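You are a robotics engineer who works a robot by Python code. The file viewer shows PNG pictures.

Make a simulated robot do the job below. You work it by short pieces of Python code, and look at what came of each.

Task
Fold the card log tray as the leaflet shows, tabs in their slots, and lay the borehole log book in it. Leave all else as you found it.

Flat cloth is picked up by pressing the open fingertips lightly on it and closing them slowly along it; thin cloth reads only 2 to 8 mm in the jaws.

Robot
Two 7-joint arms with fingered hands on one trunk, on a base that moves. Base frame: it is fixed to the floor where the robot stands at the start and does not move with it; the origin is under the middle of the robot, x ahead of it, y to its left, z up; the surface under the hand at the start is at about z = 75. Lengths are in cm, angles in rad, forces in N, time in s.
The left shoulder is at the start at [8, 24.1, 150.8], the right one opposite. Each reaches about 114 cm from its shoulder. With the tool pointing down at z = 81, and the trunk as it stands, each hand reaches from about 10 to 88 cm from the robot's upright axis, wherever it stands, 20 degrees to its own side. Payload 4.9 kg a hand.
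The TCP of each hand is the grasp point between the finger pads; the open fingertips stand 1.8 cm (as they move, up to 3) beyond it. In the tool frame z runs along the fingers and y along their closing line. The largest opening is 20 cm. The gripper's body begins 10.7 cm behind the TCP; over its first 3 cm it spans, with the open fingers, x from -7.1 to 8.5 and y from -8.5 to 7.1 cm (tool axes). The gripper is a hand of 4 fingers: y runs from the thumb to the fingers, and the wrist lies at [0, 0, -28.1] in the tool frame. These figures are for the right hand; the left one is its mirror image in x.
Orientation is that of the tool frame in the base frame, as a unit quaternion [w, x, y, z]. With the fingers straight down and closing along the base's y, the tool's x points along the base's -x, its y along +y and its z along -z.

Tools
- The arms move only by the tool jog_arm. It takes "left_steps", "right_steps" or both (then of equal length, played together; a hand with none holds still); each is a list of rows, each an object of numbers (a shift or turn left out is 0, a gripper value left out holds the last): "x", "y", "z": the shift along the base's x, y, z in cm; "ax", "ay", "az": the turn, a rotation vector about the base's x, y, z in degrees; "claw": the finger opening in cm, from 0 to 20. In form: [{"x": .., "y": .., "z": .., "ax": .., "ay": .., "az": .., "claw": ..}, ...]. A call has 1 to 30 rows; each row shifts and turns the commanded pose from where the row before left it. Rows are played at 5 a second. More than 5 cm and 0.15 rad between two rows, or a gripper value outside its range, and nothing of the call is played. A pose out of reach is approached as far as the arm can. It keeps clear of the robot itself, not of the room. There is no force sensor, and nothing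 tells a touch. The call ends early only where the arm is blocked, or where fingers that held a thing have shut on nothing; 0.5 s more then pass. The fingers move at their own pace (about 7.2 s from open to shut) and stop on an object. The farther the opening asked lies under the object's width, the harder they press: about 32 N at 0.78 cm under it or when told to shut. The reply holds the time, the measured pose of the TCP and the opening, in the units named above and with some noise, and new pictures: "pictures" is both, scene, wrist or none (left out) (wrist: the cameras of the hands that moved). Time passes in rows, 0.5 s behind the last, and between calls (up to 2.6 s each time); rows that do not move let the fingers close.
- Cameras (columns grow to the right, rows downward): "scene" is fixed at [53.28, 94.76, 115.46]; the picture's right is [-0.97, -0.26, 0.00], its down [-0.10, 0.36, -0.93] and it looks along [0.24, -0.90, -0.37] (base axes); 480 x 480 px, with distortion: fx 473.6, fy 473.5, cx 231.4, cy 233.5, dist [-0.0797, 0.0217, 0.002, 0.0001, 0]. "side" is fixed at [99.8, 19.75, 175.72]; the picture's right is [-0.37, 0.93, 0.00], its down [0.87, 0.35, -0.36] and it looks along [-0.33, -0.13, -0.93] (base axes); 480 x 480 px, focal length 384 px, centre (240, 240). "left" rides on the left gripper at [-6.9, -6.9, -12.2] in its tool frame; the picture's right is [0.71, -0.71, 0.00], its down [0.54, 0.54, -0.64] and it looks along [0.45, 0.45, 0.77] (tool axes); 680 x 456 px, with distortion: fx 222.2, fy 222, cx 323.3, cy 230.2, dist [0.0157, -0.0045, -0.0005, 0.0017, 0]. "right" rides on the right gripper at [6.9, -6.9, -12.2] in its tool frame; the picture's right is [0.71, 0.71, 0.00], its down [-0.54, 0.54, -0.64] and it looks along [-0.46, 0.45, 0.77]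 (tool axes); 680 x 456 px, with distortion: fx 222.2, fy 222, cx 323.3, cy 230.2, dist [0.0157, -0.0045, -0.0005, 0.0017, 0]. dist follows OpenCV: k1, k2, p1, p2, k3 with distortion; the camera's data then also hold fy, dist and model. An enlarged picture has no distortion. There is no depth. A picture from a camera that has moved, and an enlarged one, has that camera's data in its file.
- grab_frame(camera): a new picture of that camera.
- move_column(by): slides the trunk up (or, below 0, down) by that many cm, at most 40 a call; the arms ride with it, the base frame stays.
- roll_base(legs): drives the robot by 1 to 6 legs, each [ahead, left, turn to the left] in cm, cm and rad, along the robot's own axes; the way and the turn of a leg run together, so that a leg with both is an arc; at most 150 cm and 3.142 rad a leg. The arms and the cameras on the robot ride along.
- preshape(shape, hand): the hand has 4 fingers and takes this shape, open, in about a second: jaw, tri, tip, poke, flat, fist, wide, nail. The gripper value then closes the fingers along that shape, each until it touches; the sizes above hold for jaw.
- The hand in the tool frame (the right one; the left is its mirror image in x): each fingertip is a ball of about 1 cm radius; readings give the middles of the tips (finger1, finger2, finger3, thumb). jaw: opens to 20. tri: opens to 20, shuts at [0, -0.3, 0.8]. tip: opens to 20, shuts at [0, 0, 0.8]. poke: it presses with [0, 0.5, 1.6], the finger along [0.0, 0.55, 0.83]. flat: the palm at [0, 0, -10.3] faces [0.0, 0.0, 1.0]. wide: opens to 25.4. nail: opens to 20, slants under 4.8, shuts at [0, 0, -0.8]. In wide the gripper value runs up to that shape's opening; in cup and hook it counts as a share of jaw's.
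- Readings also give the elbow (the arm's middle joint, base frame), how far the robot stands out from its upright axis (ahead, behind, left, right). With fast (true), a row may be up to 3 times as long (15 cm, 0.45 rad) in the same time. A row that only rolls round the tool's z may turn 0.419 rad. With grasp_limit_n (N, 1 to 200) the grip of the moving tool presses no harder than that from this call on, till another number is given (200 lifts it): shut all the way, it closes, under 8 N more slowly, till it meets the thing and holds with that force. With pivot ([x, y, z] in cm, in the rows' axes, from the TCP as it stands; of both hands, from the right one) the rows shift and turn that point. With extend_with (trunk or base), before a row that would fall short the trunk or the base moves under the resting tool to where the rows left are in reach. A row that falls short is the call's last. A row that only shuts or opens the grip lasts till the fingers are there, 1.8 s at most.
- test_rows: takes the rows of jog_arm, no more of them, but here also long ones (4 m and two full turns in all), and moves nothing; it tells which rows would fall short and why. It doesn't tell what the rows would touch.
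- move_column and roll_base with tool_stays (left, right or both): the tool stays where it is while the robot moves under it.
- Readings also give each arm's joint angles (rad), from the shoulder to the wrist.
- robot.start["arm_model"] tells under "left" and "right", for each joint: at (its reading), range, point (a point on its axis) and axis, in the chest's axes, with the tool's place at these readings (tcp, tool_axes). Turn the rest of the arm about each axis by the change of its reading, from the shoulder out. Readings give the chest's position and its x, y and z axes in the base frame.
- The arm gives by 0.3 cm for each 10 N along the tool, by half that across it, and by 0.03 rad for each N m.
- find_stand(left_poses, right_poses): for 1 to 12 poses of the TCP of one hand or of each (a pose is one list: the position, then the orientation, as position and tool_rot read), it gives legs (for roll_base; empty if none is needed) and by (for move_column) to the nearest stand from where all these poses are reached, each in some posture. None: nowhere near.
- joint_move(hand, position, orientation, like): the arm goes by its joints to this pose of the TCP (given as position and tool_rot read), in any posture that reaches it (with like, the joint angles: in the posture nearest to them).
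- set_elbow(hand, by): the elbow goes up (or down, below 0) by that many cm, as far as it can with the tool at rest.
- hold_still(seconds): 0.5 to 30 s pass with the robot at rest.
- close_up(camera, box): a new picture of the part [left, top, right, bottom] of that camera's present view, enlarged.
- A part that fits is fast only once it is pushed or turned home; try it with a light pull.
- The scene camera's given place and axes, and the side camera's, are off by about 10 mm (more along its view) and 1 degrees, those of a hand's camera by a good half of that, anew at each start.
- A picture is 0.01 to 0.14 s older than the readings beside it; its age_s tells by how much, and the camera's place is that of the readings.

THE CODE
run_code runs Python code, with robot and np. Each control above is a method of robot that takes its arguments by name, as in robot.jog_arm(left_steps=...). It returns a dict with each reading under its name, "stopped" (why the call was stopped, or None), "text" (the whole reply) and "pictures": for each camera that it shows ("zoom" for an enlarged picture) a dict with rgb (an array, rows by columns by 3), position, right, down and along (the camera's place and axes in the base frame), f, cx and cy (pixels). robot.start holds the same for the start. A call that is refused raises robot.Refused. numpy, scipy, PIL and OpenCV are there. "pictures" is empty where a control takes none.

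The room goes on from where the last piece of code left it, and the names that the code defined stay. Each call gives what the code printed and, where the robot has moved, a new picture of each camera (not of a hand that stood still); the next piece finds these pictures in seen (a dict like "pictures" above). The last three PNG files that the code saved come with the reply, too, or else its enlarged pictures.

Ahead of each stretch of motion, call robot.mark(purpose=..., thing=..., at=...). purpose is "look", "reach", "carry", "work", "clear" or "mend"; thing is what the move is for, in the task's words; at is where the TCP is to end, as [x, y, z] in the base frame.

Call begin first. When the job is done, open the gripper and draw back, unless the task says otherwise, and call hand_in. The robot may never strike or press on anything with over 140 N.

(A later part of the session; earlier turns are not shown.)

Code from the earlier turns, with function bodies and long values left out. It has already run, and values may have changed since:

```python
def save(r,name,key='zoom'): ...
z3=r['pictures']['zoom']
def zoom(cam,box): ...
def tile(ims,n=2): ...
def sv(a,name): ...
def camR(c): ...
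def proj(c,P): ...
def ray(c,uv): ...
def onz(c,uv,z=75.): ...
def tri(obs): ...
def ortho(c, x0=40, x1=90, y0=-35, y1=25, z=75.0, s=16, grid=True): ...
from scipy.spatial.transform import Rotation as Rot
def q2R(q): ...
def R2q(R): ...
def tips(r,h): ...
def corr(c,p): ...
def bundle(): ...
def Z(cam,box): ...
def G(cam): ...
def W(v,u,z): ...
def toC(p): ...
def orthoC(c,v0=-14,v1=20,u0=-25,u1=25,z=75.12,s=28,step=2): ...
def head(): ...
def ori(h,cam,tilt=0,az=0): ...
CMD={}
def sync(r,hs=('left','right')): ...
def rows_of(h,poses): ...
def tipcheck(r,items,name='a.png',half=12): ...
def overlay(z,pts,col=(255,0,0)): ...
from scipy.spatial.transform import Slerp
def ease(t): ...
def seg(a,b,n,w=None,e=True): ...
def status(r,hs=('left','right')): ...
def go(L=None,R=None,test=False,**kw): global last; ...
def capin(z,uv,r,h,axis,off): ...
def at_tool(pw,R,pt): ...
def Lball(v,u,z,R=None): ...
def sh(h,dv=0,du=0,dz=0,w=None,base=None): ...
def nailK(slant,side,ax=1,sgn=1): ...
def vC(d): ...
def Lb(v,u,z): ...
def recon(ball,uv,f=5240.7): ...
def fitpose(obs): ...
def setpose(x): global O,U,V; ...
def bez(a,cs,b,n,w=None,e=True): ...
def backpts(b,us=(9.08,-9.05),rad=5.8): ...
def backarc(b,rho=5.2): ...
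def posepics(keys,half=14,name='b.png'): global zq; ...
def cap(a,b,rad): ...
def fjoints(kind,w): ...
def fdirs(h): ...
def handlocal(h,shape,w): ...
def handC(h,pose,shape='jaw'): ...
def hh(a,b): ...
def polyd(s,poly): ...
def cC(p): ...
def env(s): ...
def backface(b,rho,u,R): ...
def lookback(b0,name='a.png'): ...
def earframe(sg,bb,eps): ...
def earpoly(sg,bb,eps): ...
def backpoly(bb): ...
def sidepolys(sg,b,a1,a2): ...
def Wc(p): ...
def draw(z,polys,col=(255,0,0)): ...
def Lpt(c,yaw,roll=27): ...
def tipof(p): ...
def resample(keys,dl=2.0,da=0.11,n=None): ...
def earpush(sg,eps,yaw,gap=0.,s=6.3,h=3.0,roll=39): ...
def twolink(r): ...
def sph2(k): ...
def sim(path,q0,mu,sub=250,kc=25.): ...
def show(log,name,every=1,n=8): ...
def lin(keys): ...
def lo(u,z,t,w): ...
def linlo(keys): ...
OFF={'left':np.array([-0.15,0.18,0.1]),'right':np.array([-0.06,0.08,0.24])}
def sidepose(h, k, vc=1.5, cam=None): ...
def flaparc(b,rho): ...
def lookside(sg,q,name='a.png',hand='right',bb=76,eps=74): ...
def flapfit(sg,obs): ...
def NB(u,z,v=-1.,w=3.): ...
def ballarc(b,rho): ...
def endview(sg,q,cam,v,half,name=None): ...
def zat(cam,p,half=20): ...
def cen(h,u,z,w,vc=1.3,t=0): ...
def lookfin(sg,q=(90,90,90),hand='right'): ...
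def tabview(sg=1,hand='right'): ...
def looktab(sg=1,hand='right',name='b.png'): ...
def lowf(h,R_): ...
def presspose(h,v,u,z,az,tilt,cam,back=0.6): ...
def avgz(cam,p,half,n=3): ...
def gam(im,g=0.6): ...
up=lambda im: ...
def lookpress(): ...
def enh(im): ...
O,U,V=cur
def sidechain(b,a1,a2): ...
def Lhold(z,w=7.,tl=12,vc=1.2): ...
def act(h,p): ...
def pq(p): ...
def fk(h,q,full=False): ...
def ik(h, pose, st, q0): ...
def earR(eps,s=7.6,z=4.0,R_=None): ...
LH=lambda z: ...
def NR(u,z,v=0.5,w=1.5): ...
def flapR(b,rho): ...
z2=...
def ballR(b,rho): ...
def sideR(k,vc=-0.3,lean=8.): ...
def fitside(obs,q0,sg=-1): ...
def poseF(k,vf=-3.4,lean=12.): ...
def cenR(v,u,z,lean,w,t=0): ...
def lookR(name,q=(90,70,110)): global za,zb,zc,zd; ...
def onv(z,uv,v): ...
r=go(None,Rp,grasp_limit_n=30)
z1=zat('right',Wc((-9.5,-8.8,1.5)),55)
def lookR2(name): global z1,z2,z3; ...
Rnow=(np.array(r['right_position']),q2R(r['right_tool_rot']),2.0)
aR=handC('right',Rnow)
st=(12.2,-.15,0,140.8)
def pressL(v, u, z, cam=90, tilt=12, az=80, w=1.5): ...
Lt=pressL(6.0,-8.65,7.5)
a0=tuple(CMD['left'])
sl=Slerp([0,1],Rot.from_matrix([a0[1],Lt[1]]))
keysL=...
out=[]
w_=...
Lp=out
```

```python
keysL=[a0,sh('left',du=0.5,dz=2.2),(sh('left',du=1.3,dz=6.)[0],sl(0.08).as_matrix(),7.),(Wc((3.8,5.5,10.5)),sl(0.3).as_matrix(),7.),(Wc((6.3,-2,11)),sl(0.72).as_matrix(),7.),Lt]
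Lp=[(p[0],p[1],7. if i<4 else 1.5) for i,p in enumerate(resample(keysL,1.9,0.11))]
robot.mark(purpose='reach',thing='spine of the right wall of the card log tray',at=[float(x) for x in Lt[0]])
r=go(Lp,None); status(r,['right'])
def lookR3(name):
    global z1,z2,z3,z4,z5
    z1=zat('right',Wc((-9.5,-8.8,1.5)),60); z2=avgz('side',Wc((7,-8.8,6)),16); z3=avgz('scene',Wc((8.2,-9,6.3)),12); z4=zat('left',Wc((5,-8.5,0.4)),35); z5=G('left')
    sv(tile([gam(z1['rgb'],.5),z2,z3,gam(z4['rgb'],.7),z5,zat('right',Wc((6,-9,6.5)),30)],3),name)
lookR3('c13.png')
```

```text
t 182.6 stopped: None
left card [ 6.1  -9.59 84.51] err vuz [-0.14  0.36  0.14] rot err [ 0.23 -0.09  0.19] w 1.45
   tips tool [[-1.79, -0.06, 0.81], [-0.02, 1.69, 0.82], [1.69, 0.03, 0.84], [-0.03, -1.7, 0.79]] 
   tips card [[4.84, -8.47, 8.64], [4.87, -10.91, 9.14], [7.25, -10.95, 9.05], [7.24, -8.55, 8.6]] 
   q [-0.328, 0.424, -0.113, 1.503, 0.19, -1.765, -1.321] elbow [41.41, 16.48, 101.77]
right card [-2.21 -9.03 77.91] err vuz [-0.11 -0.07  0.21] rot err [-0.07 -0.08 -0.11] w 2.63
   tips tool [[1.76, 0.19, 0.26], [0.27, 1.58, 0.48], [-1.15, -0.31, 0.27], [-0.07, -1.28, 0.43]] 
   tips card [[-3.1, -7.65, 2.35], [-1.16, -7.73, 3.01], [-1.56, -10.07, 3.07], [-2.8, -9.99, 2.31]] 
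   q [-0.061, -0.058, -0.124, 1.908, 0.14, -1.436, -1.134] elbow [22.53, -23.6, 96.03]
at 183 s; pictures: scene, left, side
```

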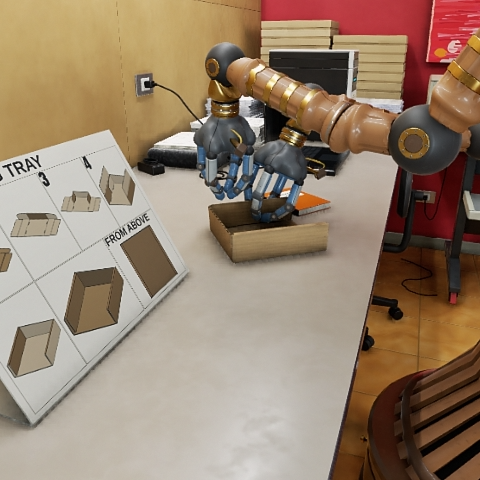

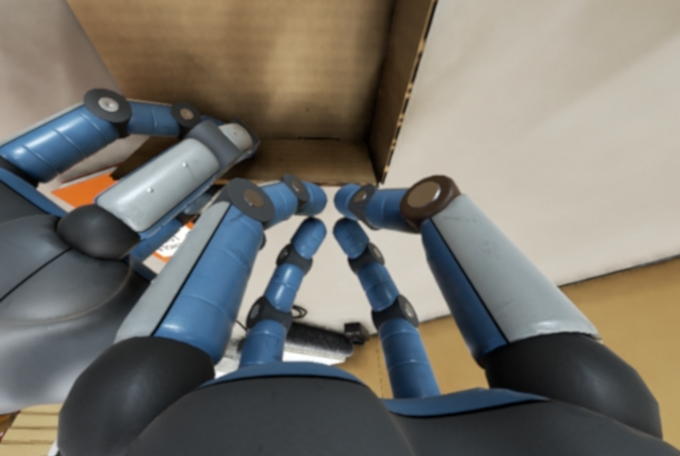

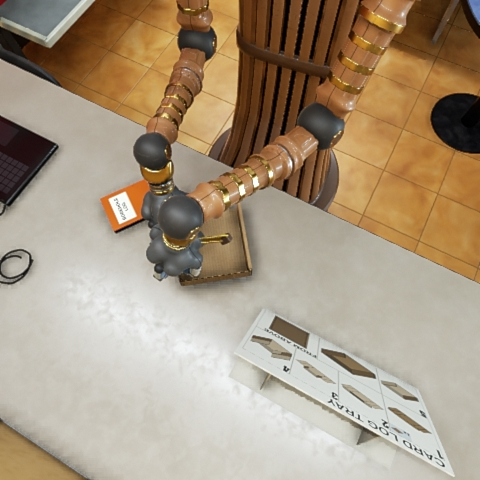

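View /workdir/runs/start0/c13.png

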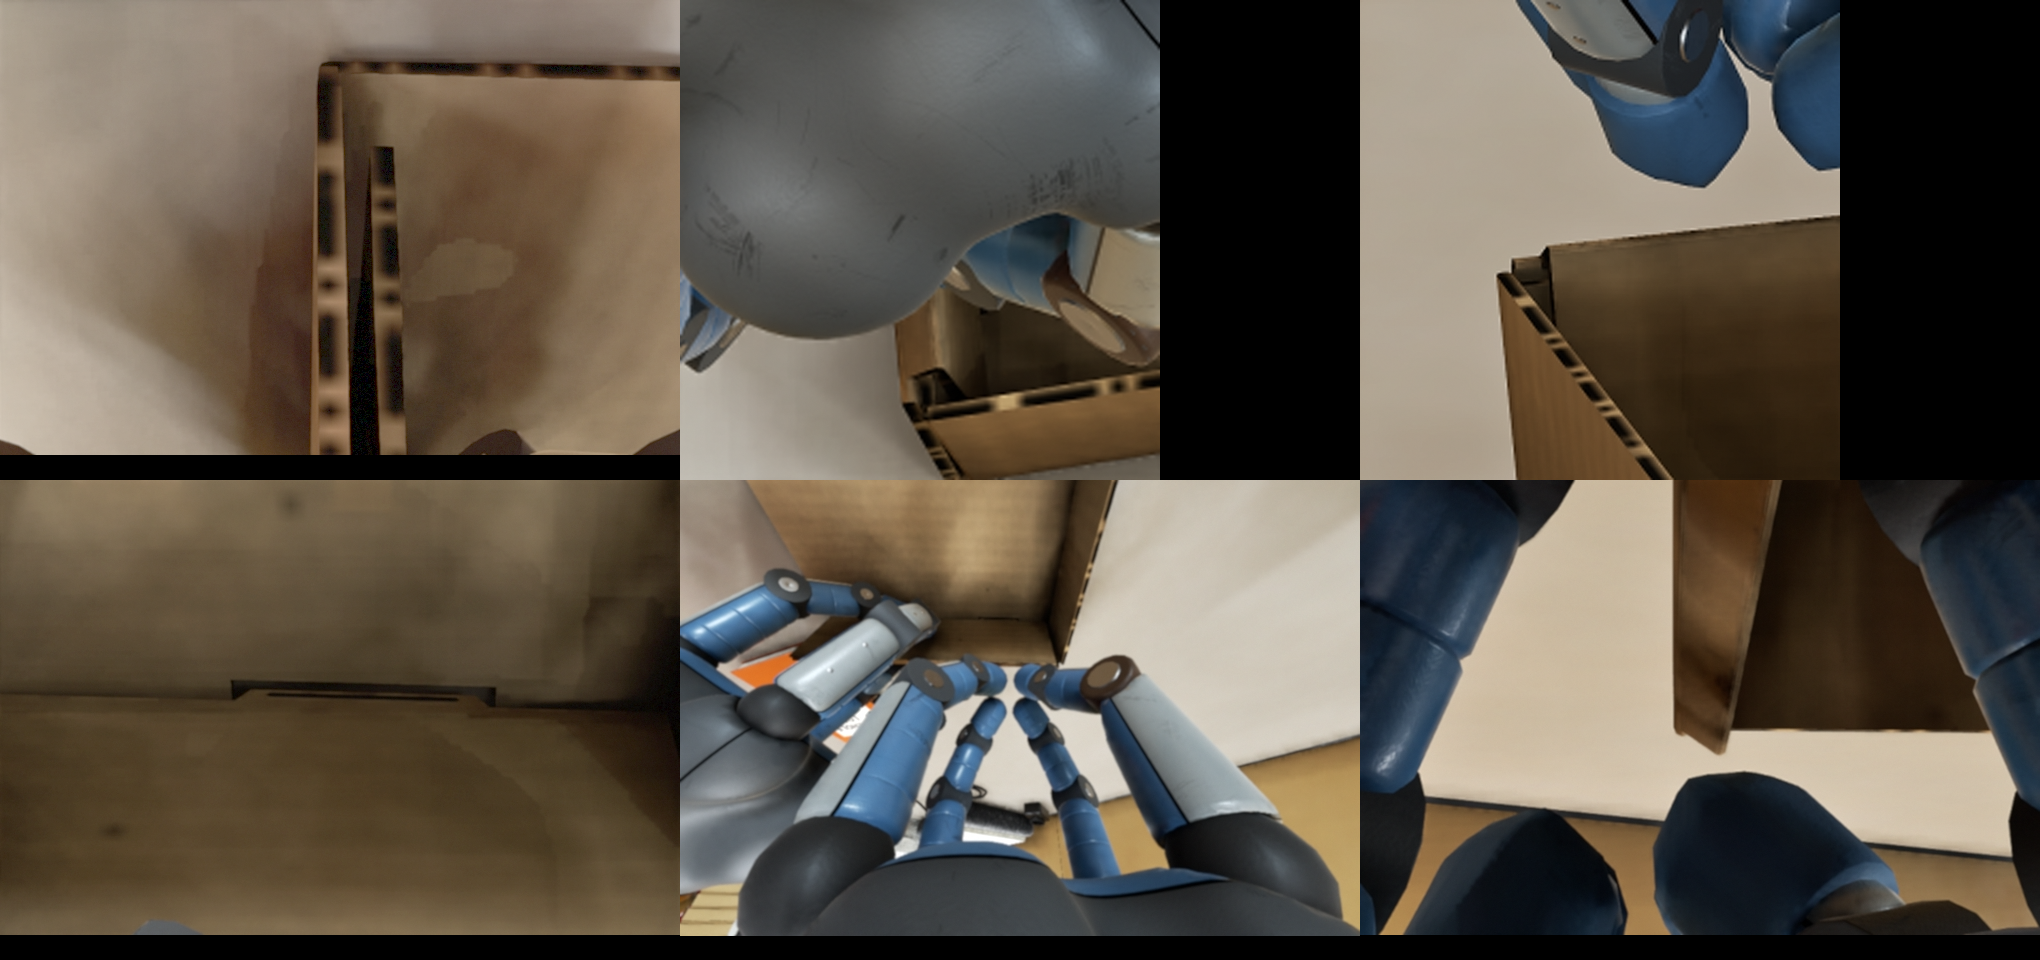

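```python
Lp=[pressL(6.0,-8.68,z) for z in (7.1,6.65,6.3,5.95,5.6,5.3,5.05)]; Lp+=[Lp[-1]]*4
Rp=seg(CMD['right'],sh('right',dz=-0.35),5)
robot.mark(purpose='work',thing='press the right tabs into their slots',at=[float(x) for x in pressL(6.0,-8.68,6.1)[0]])
r=go(Lp,Rp)
lookR3('c14.png')
```

```text
t 185.3 stopped: None
left card [ 5.99 -9.59 83.53] err vuz [-0.24  0.39  1.61] rot err [ 0.35 -0.1   0.19] w 1.53
   tips tool [[-1.63, -0.09, 0.85], [-0.02, 1.69, 0.82], [1.69, 0.03, 0.84], [0.07, -1.54, 0.72]] 
   tips card [[4.87, -8.56, 7.64], [4.77, -10.91, 8.15], [7.15, -10.95, 8.06], [7.1, -8.71, 7.73]] 
   q [-0.328, 0.424, -0.119, 1.471, 0.188, -1.735, -1.326] elbow [41.41, 16.48, 101.77]
right card [-2.05 -9.   77.93] err vuz [ 0.05 -0.04  0.58] rot err [ 0.02 -0.11  0.02] w 2.65
   tips tool [[1.7, 0.16, 0.24], [0.23, 1.49, 0.3], [-1.04, -0.33, 0.29], [0.01, -1.24, 0.25]] 
   tips card [[-2.93, -7.69, 2.4], [-1.11, -7.79, 3.19], [-1.47, -9.97, 3.03], [-2.74, -9.87, 2.48]] 
   q [-0.059, -0.052, -0.122, 1.895, 0.145, -1.431, -1.138] elbow [22.77, -23.67, 96.05]
at 185 s; pictures: scene, left, side
```

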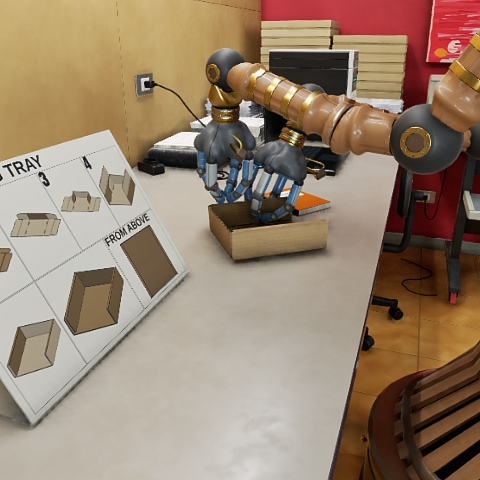

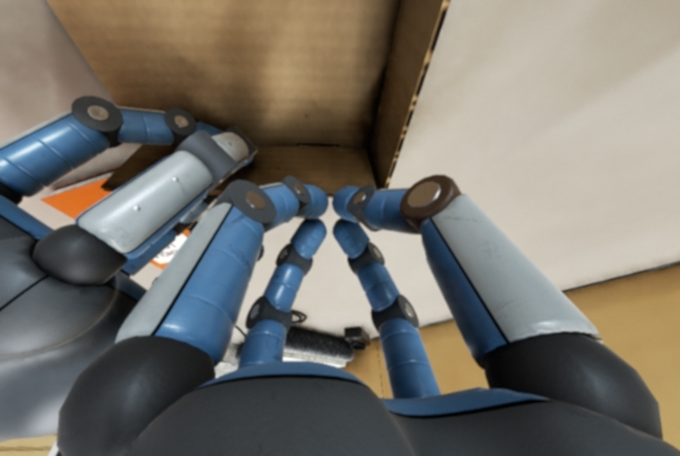

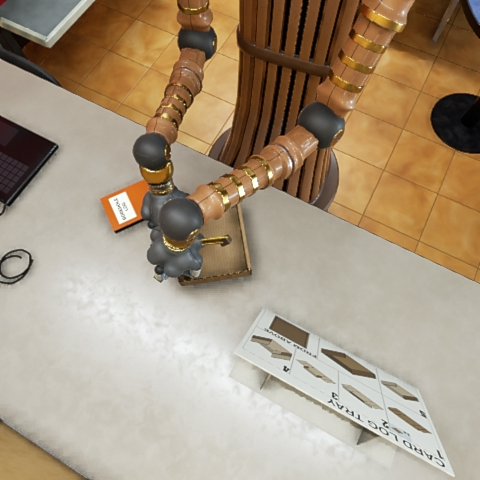

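View /workdir/runs/start0/c14.png

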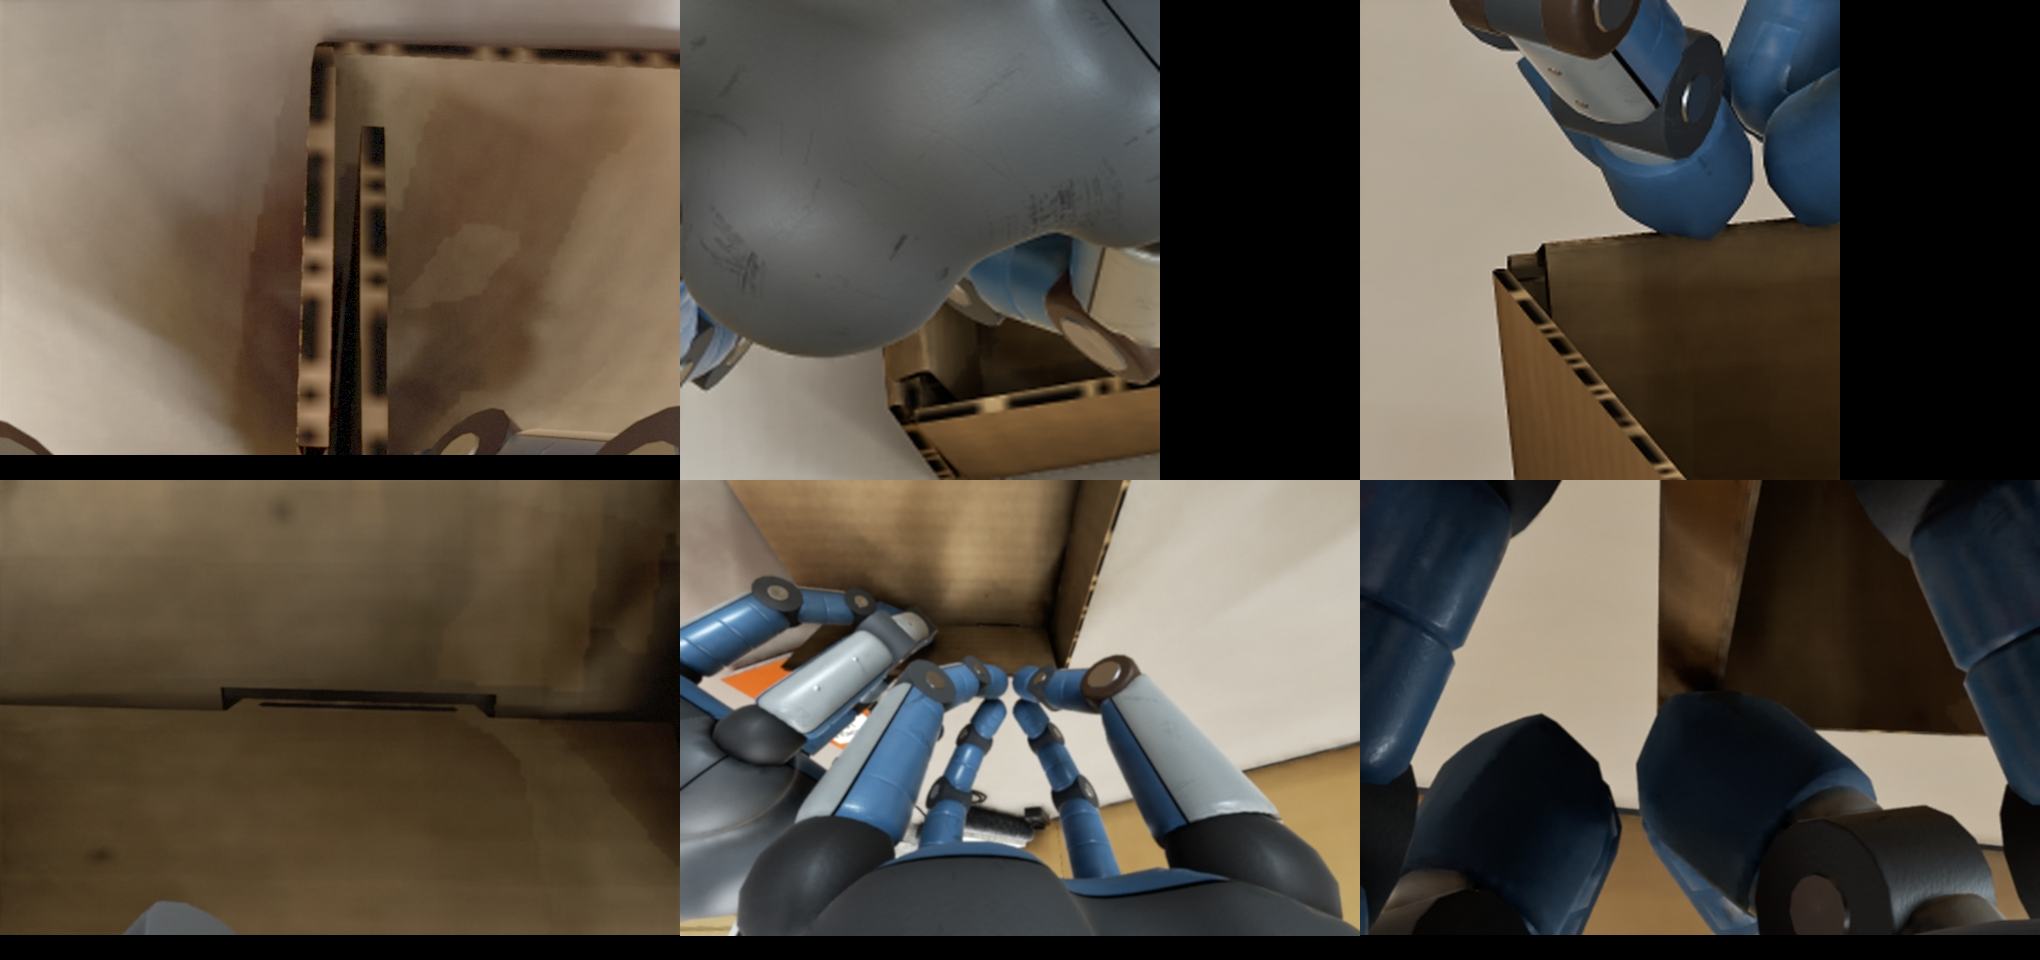

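```python
r=go(None,[tuple(CMD['right'])]*6,grasp_limit_n=12); status(r,['left'])
lookR3('c15.png')
```

```text
t 187.0 stopped: None
right card [-2.06 -9.02 77.92] err vuz [ 0.04 -0.06  0.57] rot err [-0.23 -0.3  -0.05] w 2.69
   tips tool [[2.09, -0.05, 0.46], [0.3, 1.66, 0.39], [-1.04, -0.31, 0.42], [0.0, -1.37, 0.38]] 
   tips card [[-3.23, -7.58, 2.0], [-1.02, -7.63, 3.12], [-1.41, -9.98, 2.91], [-2.77, -9.99, 2.32]] 
   q [-0.061, -0.054, -0.124, 1.897, 0.141, -1.429, -1.138] elbow [22.29, -23.43, 96.16]
left card [ 6.1  -9.73 83.35] err vuz [-0.13  0.24  1.43] rot err [ 0.45 -0.23  0.21] w 1.48
   tips tool [[-1.7, -0.09, 0.82], [-0.02, 1.69, 0.82], [1.69, 0.03, 0.84], [0.07, -1.54, 0.72]] 
   tips card [[4.93, -8.66, 7.48], [4.88, -11.05, 7.97], [7.26, -11.09, 7.89], [7.21, -8.86, 7.55]] 
   q [-0.328, 0.422, -0.119, 1.471, 0.185, -1.731, -1.323] elbow [41.36, 16.54, 101.91]
at 187 s; pictures: scene, side
```

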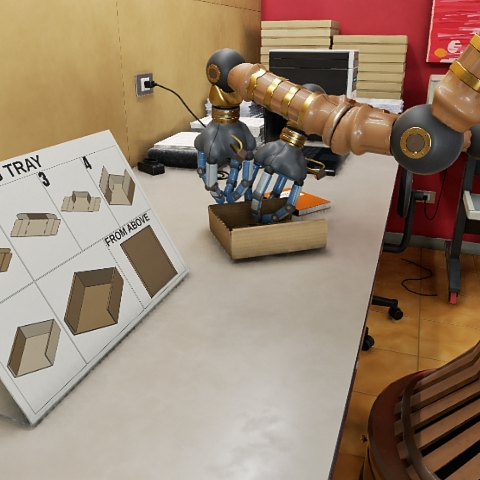

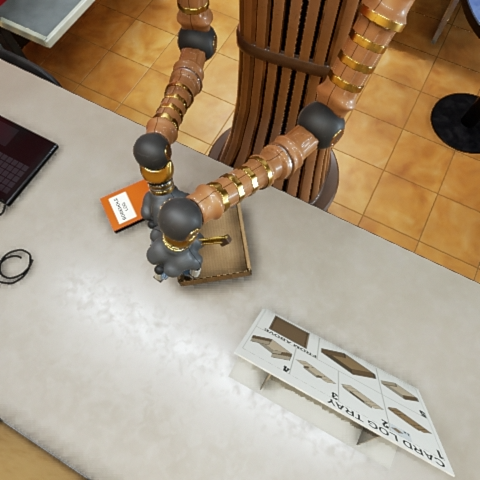

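View /workdir/runs/start0/c15.png

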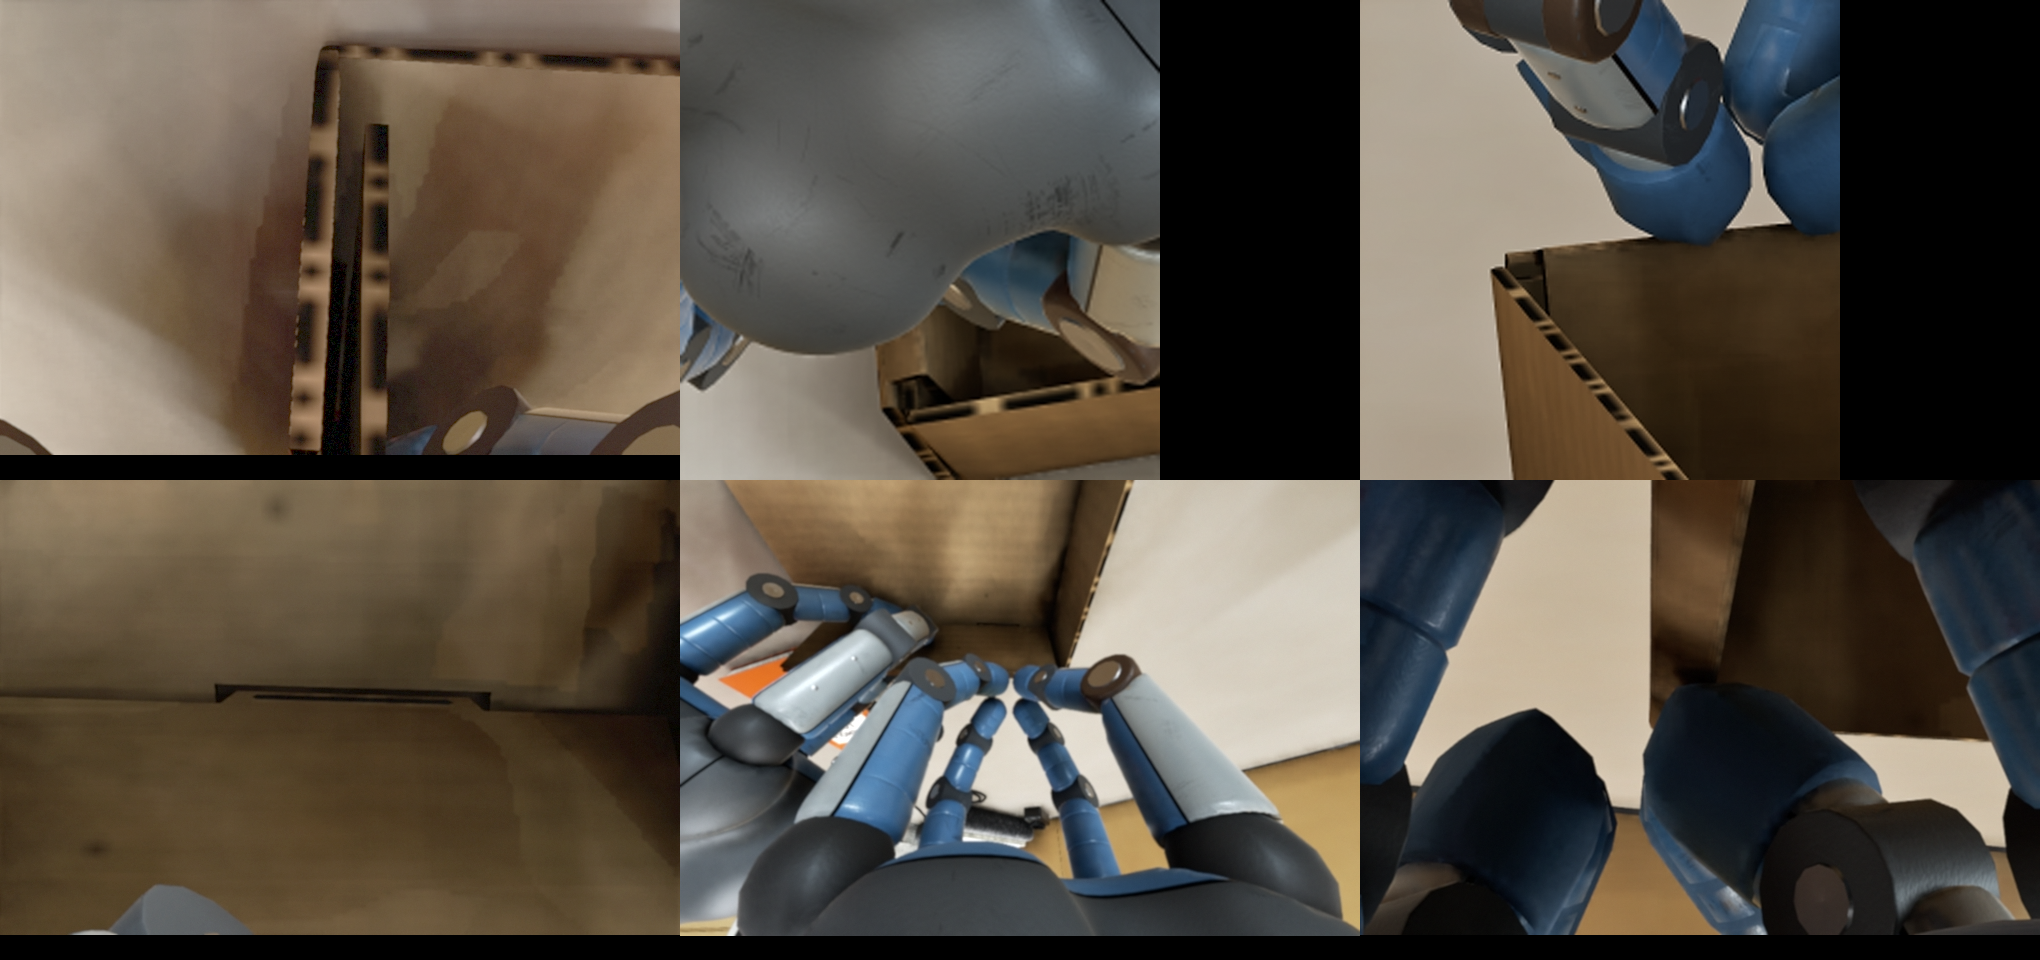

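```python
r=go(seg(CMD['left'],sh('left',du=0.5,dz=-0.15),3),None)
r=go(None,[tuple(CMD['right'])]*5,grasp_limit_n=5); status(r,['left'])
lookR3('c16.png')
```

```text
t 188.2 stopped: None
left card [ 6.04 -9.38 83.25] err vuz [-0.2   0.1   1.48] rot err [ 0.18 -0.57 -0.01] w 1.47
   tips tool [[-1.6, -0.07, 0.78], [-0.02, 1.69, 0.82], [1.69, 0.03, 0.84], [0.07, -1.54, 0.72]] 
   tips card [[4.93, -8.38, 7.42], [4.81, -10.7, 7.87], [7.19, -10.75, 7.8], [7.15, -8.51, 7.45]] 
   q [-0.325, 0.412, -0.119, 1.485, 0.187, -1.731, -1.332] elbow [41.12, 16.91, 101.73]
t 189.7 stopped: None
right card [-2.1  -9.01 77.58] err vuz [ 0.   -0.05  0.23] rot err [-0.11 -0.2  -0.02] w 2.64
   tips tool [[2.44, 0.02, 0.5], [0.09, 1.95, 0.55], [-1.18, -0.28, 0.39], [-0.07, -1.58, 0.62]] 
   tips card [[-3.43, -7.27, 1.54], [-0.67, -7.56, 2.79], [-1.35, -10.04, 2.65], [-2.8, -10.18, 1.72]] 
   q [-0.061, -0.054, -0.124, 1.895, 0.141, -1.428, -1.136] elbow [22.29, -23.43, 96.16]
left card [ 6.07 -9.34 83.22] err vuz [-0.16  0.14  1.45] rot err [ 0.18 -0.57 -0.01] w 1.47
   tips tool [[-1.69, -0.1, 0.73], [-0.02, 1.69, 0.82], [1.69, 0.03, 0.84], [0.07, -1.54, 0.72]] 
   tips card [[4.93, -8.25, 7.42], [4.84, -10.66, 7.84], [7.22, -10.71, 7.77], [7.19, -8.48, 7.42]] 
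   q [-0.323, 0.41, -0.119, 1.485, 0.187, -1.731, -1.332] elbow [40.7, 16.89, 101.76]
at 190 s; pictures: scene, left, side
```

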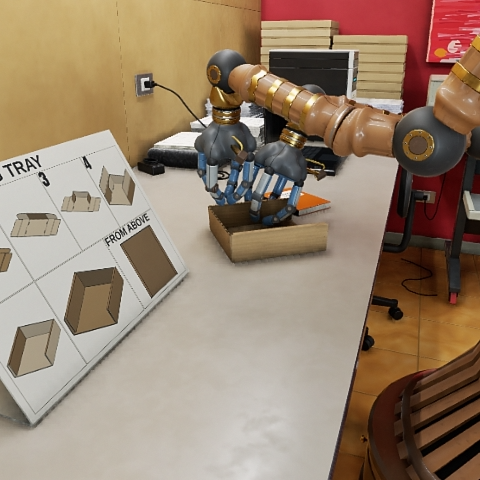

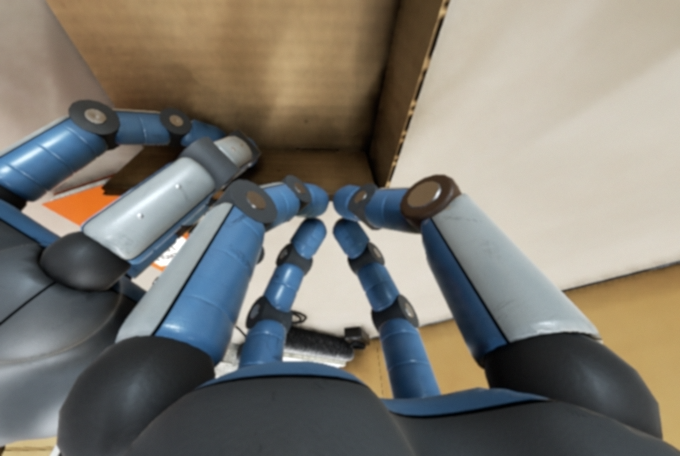

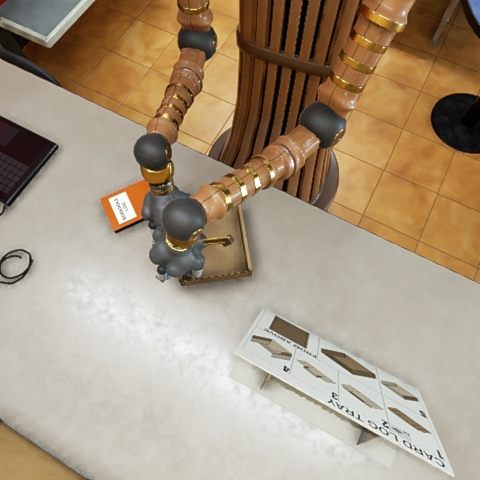

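View /workdir/runs/start0/c16.png

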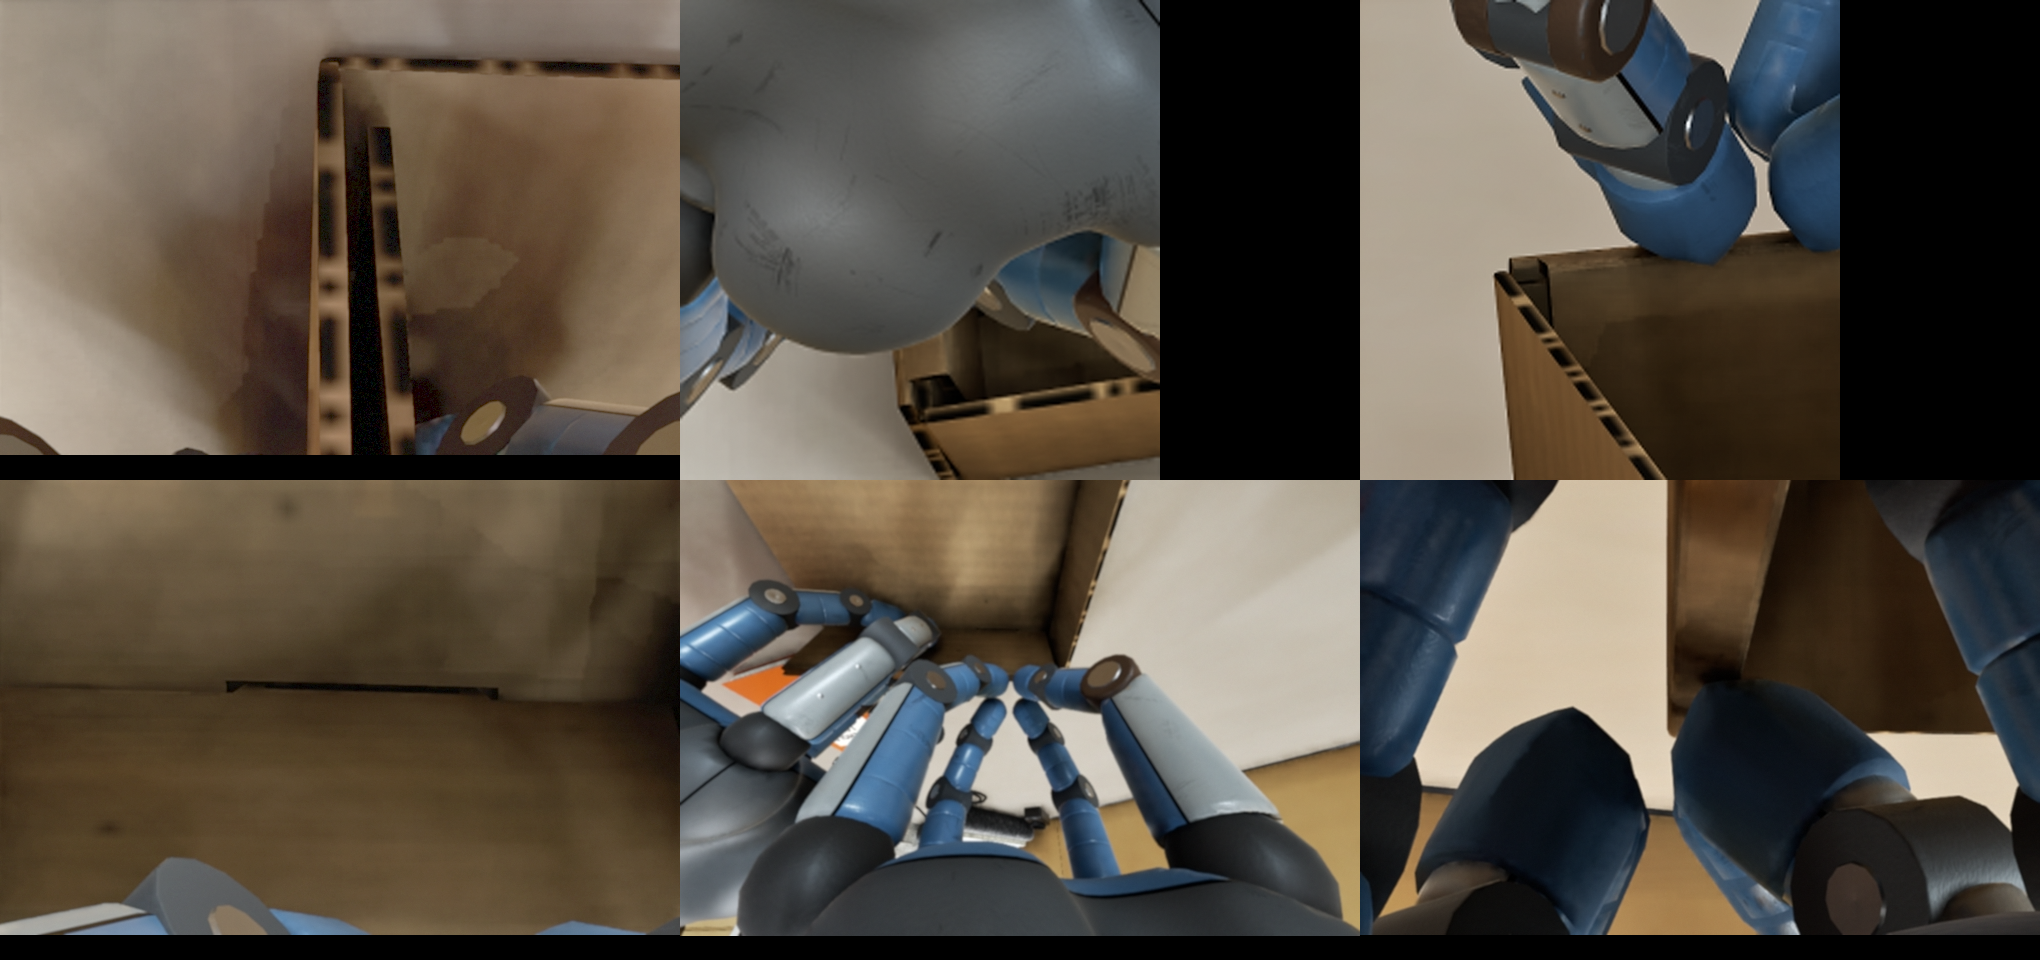

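```python
robot.mark(purpose='clear',thing='right wall of the card log tray',at=[float(x) for x in sh('right',dz=0.9)[0]])
Rp=seg(CMD['right'],sh('right',du=0.2,dz=0.9,w=3.8),4)
Lp=[tuple(CMD['left'])]*5+seg(CMD['left'],sh('left',du=-0.15,dz=2.8),5)
r=go(Lp,Rp)
lookR3('c17.png')
```

```text
t 192.5 stopped: None
left card [ 6.03 -9.18 84.91] err vuz [-0.21  0.44  0.34] rot err [ 0.23 -0.09  0.19] w 1.5
   tips tool [[-1.81, 0.03, 0.89], [-0.02, 1.69, 0.82], [1.69, 0.03, 0.84], [-0.03, -1.86, 0.77]] 
   tips card [[4.69, -8.13, 8.98], [4.8, -10.51, 9.54], [7.18, -10.55, 9.45], [7.29, -8.03, 8.99]] 
   q [-0.321, 0.417, -0.119, 1.52, 0.192, -1.775, -1.321] elbow [41.25, 16.94, 101.49]
right card [-2.19 -8.93 78.19] err vuz [-0.09 -0.17 -0.06] rot err [ 0.02 -0.11  0.02] w 3.79
   tips tool [[2.9, 0.06, 0.75], [-0.05, 2.9, 0.77], [-2.82, -0.04, 0.76], [0.0, -2.83, 0.87]] 
   tips card [[-3.69, -6.84, 1.81], [0.03, -6.91, 3.53], [-0.08, -10.95, 3.49], [-3.63, -10.93, 1.7]] 
   q [-0.063, -0.056, -0.126, 1.918, 0.14, -1.449, -1.131] elbow [22.01, -23.48, 96.07]
at 192 s; pictures: scene, right, left, side
```

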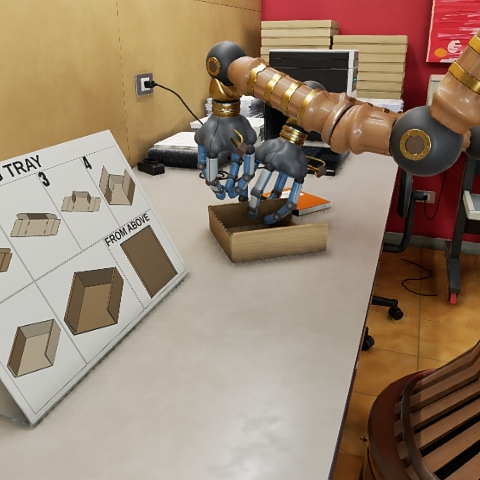

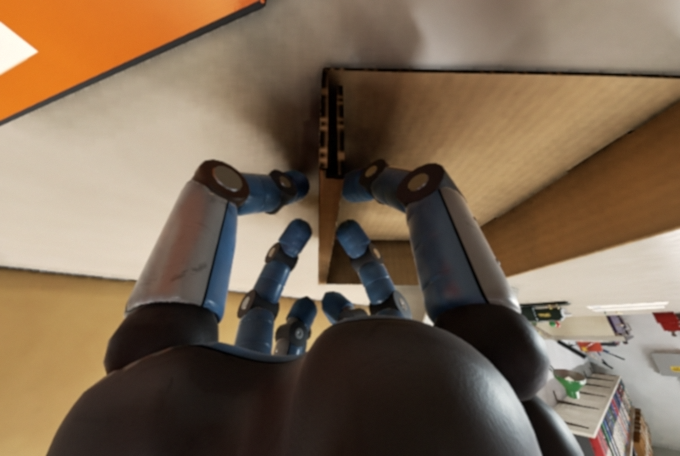

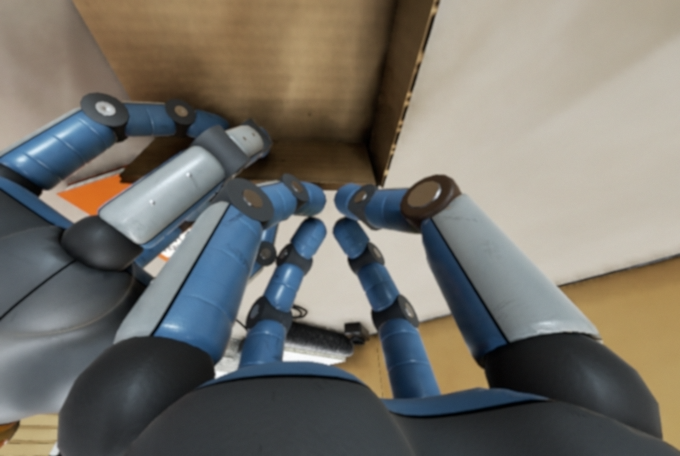

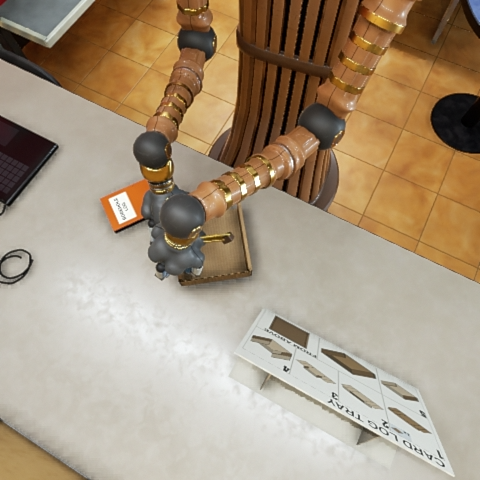

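View /workdir/runs/start0/c17.png

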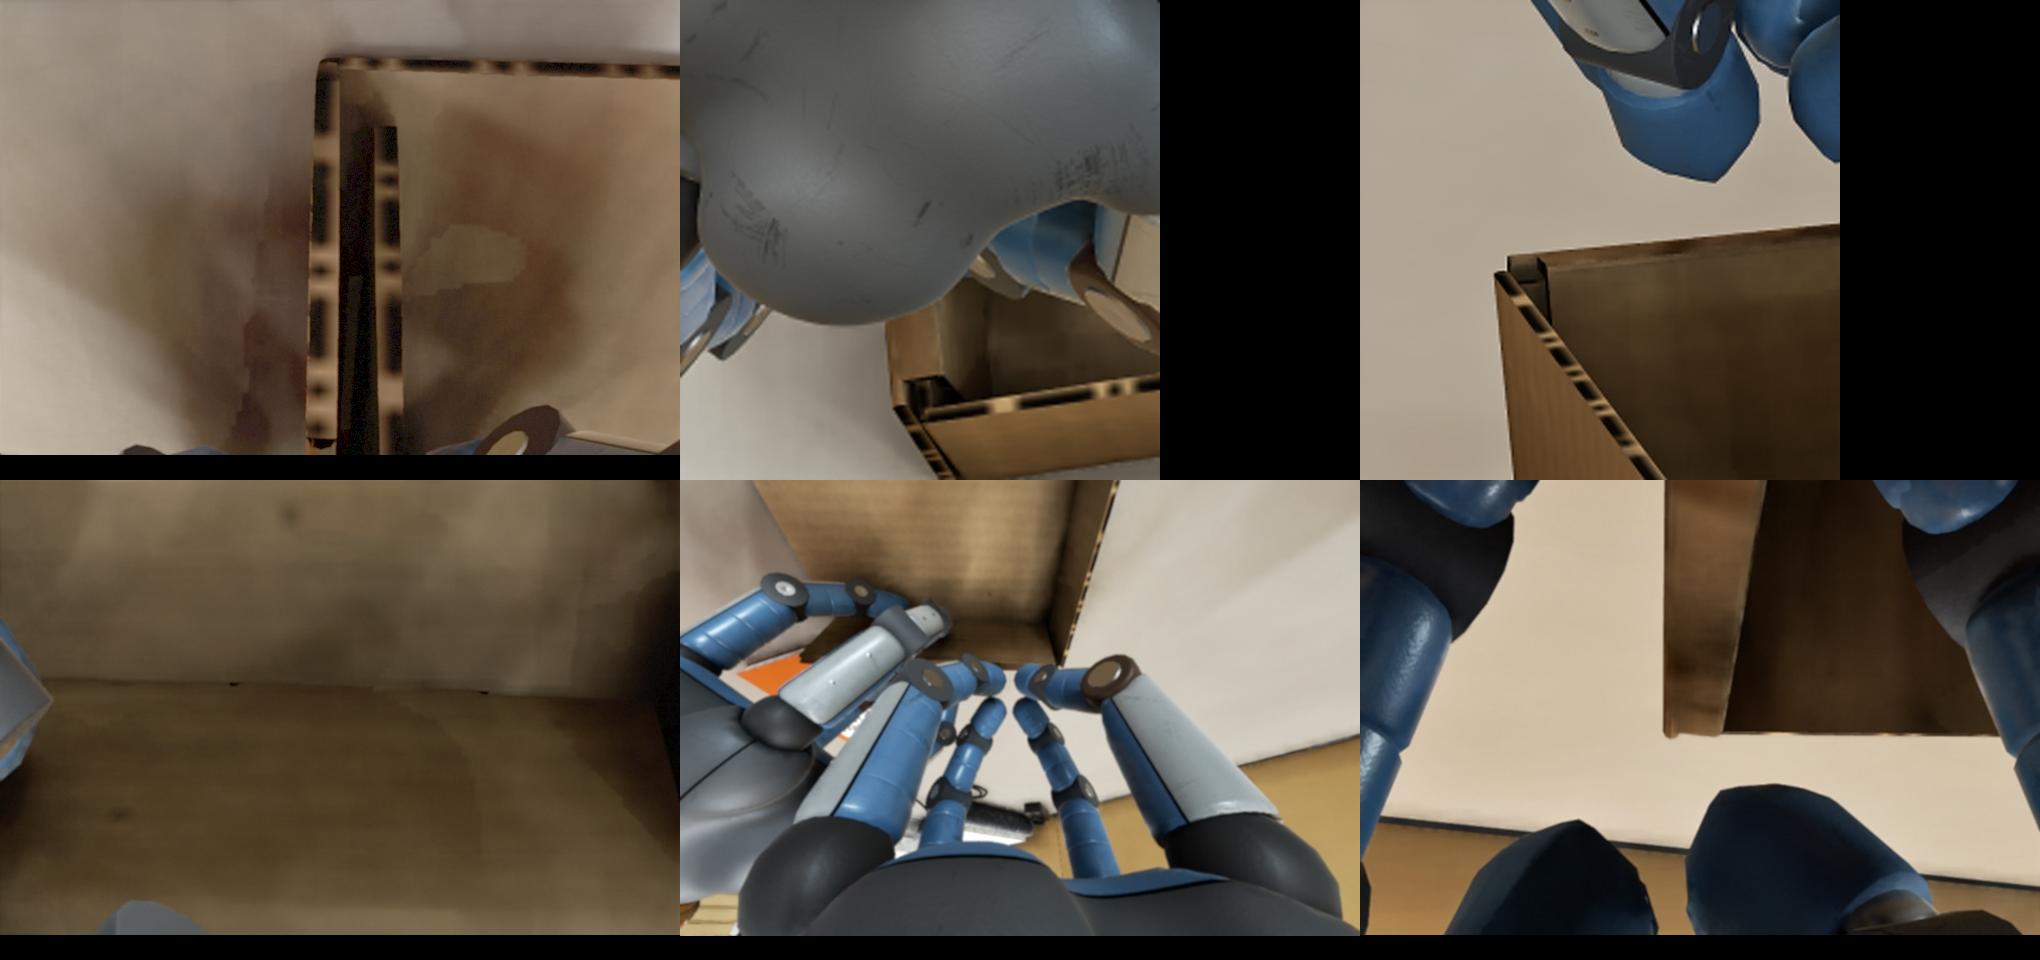

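```python
ims=[up(avgz('scene',Wc((10,9.3,6)),12)['rgb']),up(avgz('scene',Wc((9.4,-9,6)),12)['rgb']),up(avgz('scene',Wc((-9.6,9.9,6)),12)['rgb']),up(avgz('scene',Wc((-10.5,-8.6,6)),12)['rgb'])]
sv(tile(ims,2),'d1.png')
sv(tile([gam(zat('right',Wc((-5.4,9,0.5)),60)['rgb']),gam(avgz('scene',Wc((-8,-8.3,0.5)),14)['rgb']),gam(avgz('scene',Wc((4.7,-8.5,0.5)),14)['rgb']),avgz('side',Wc((9,9,4)),16)],2),'d2.png')
```

```text
at 192 s; pictures: d1.png, d2.png
```

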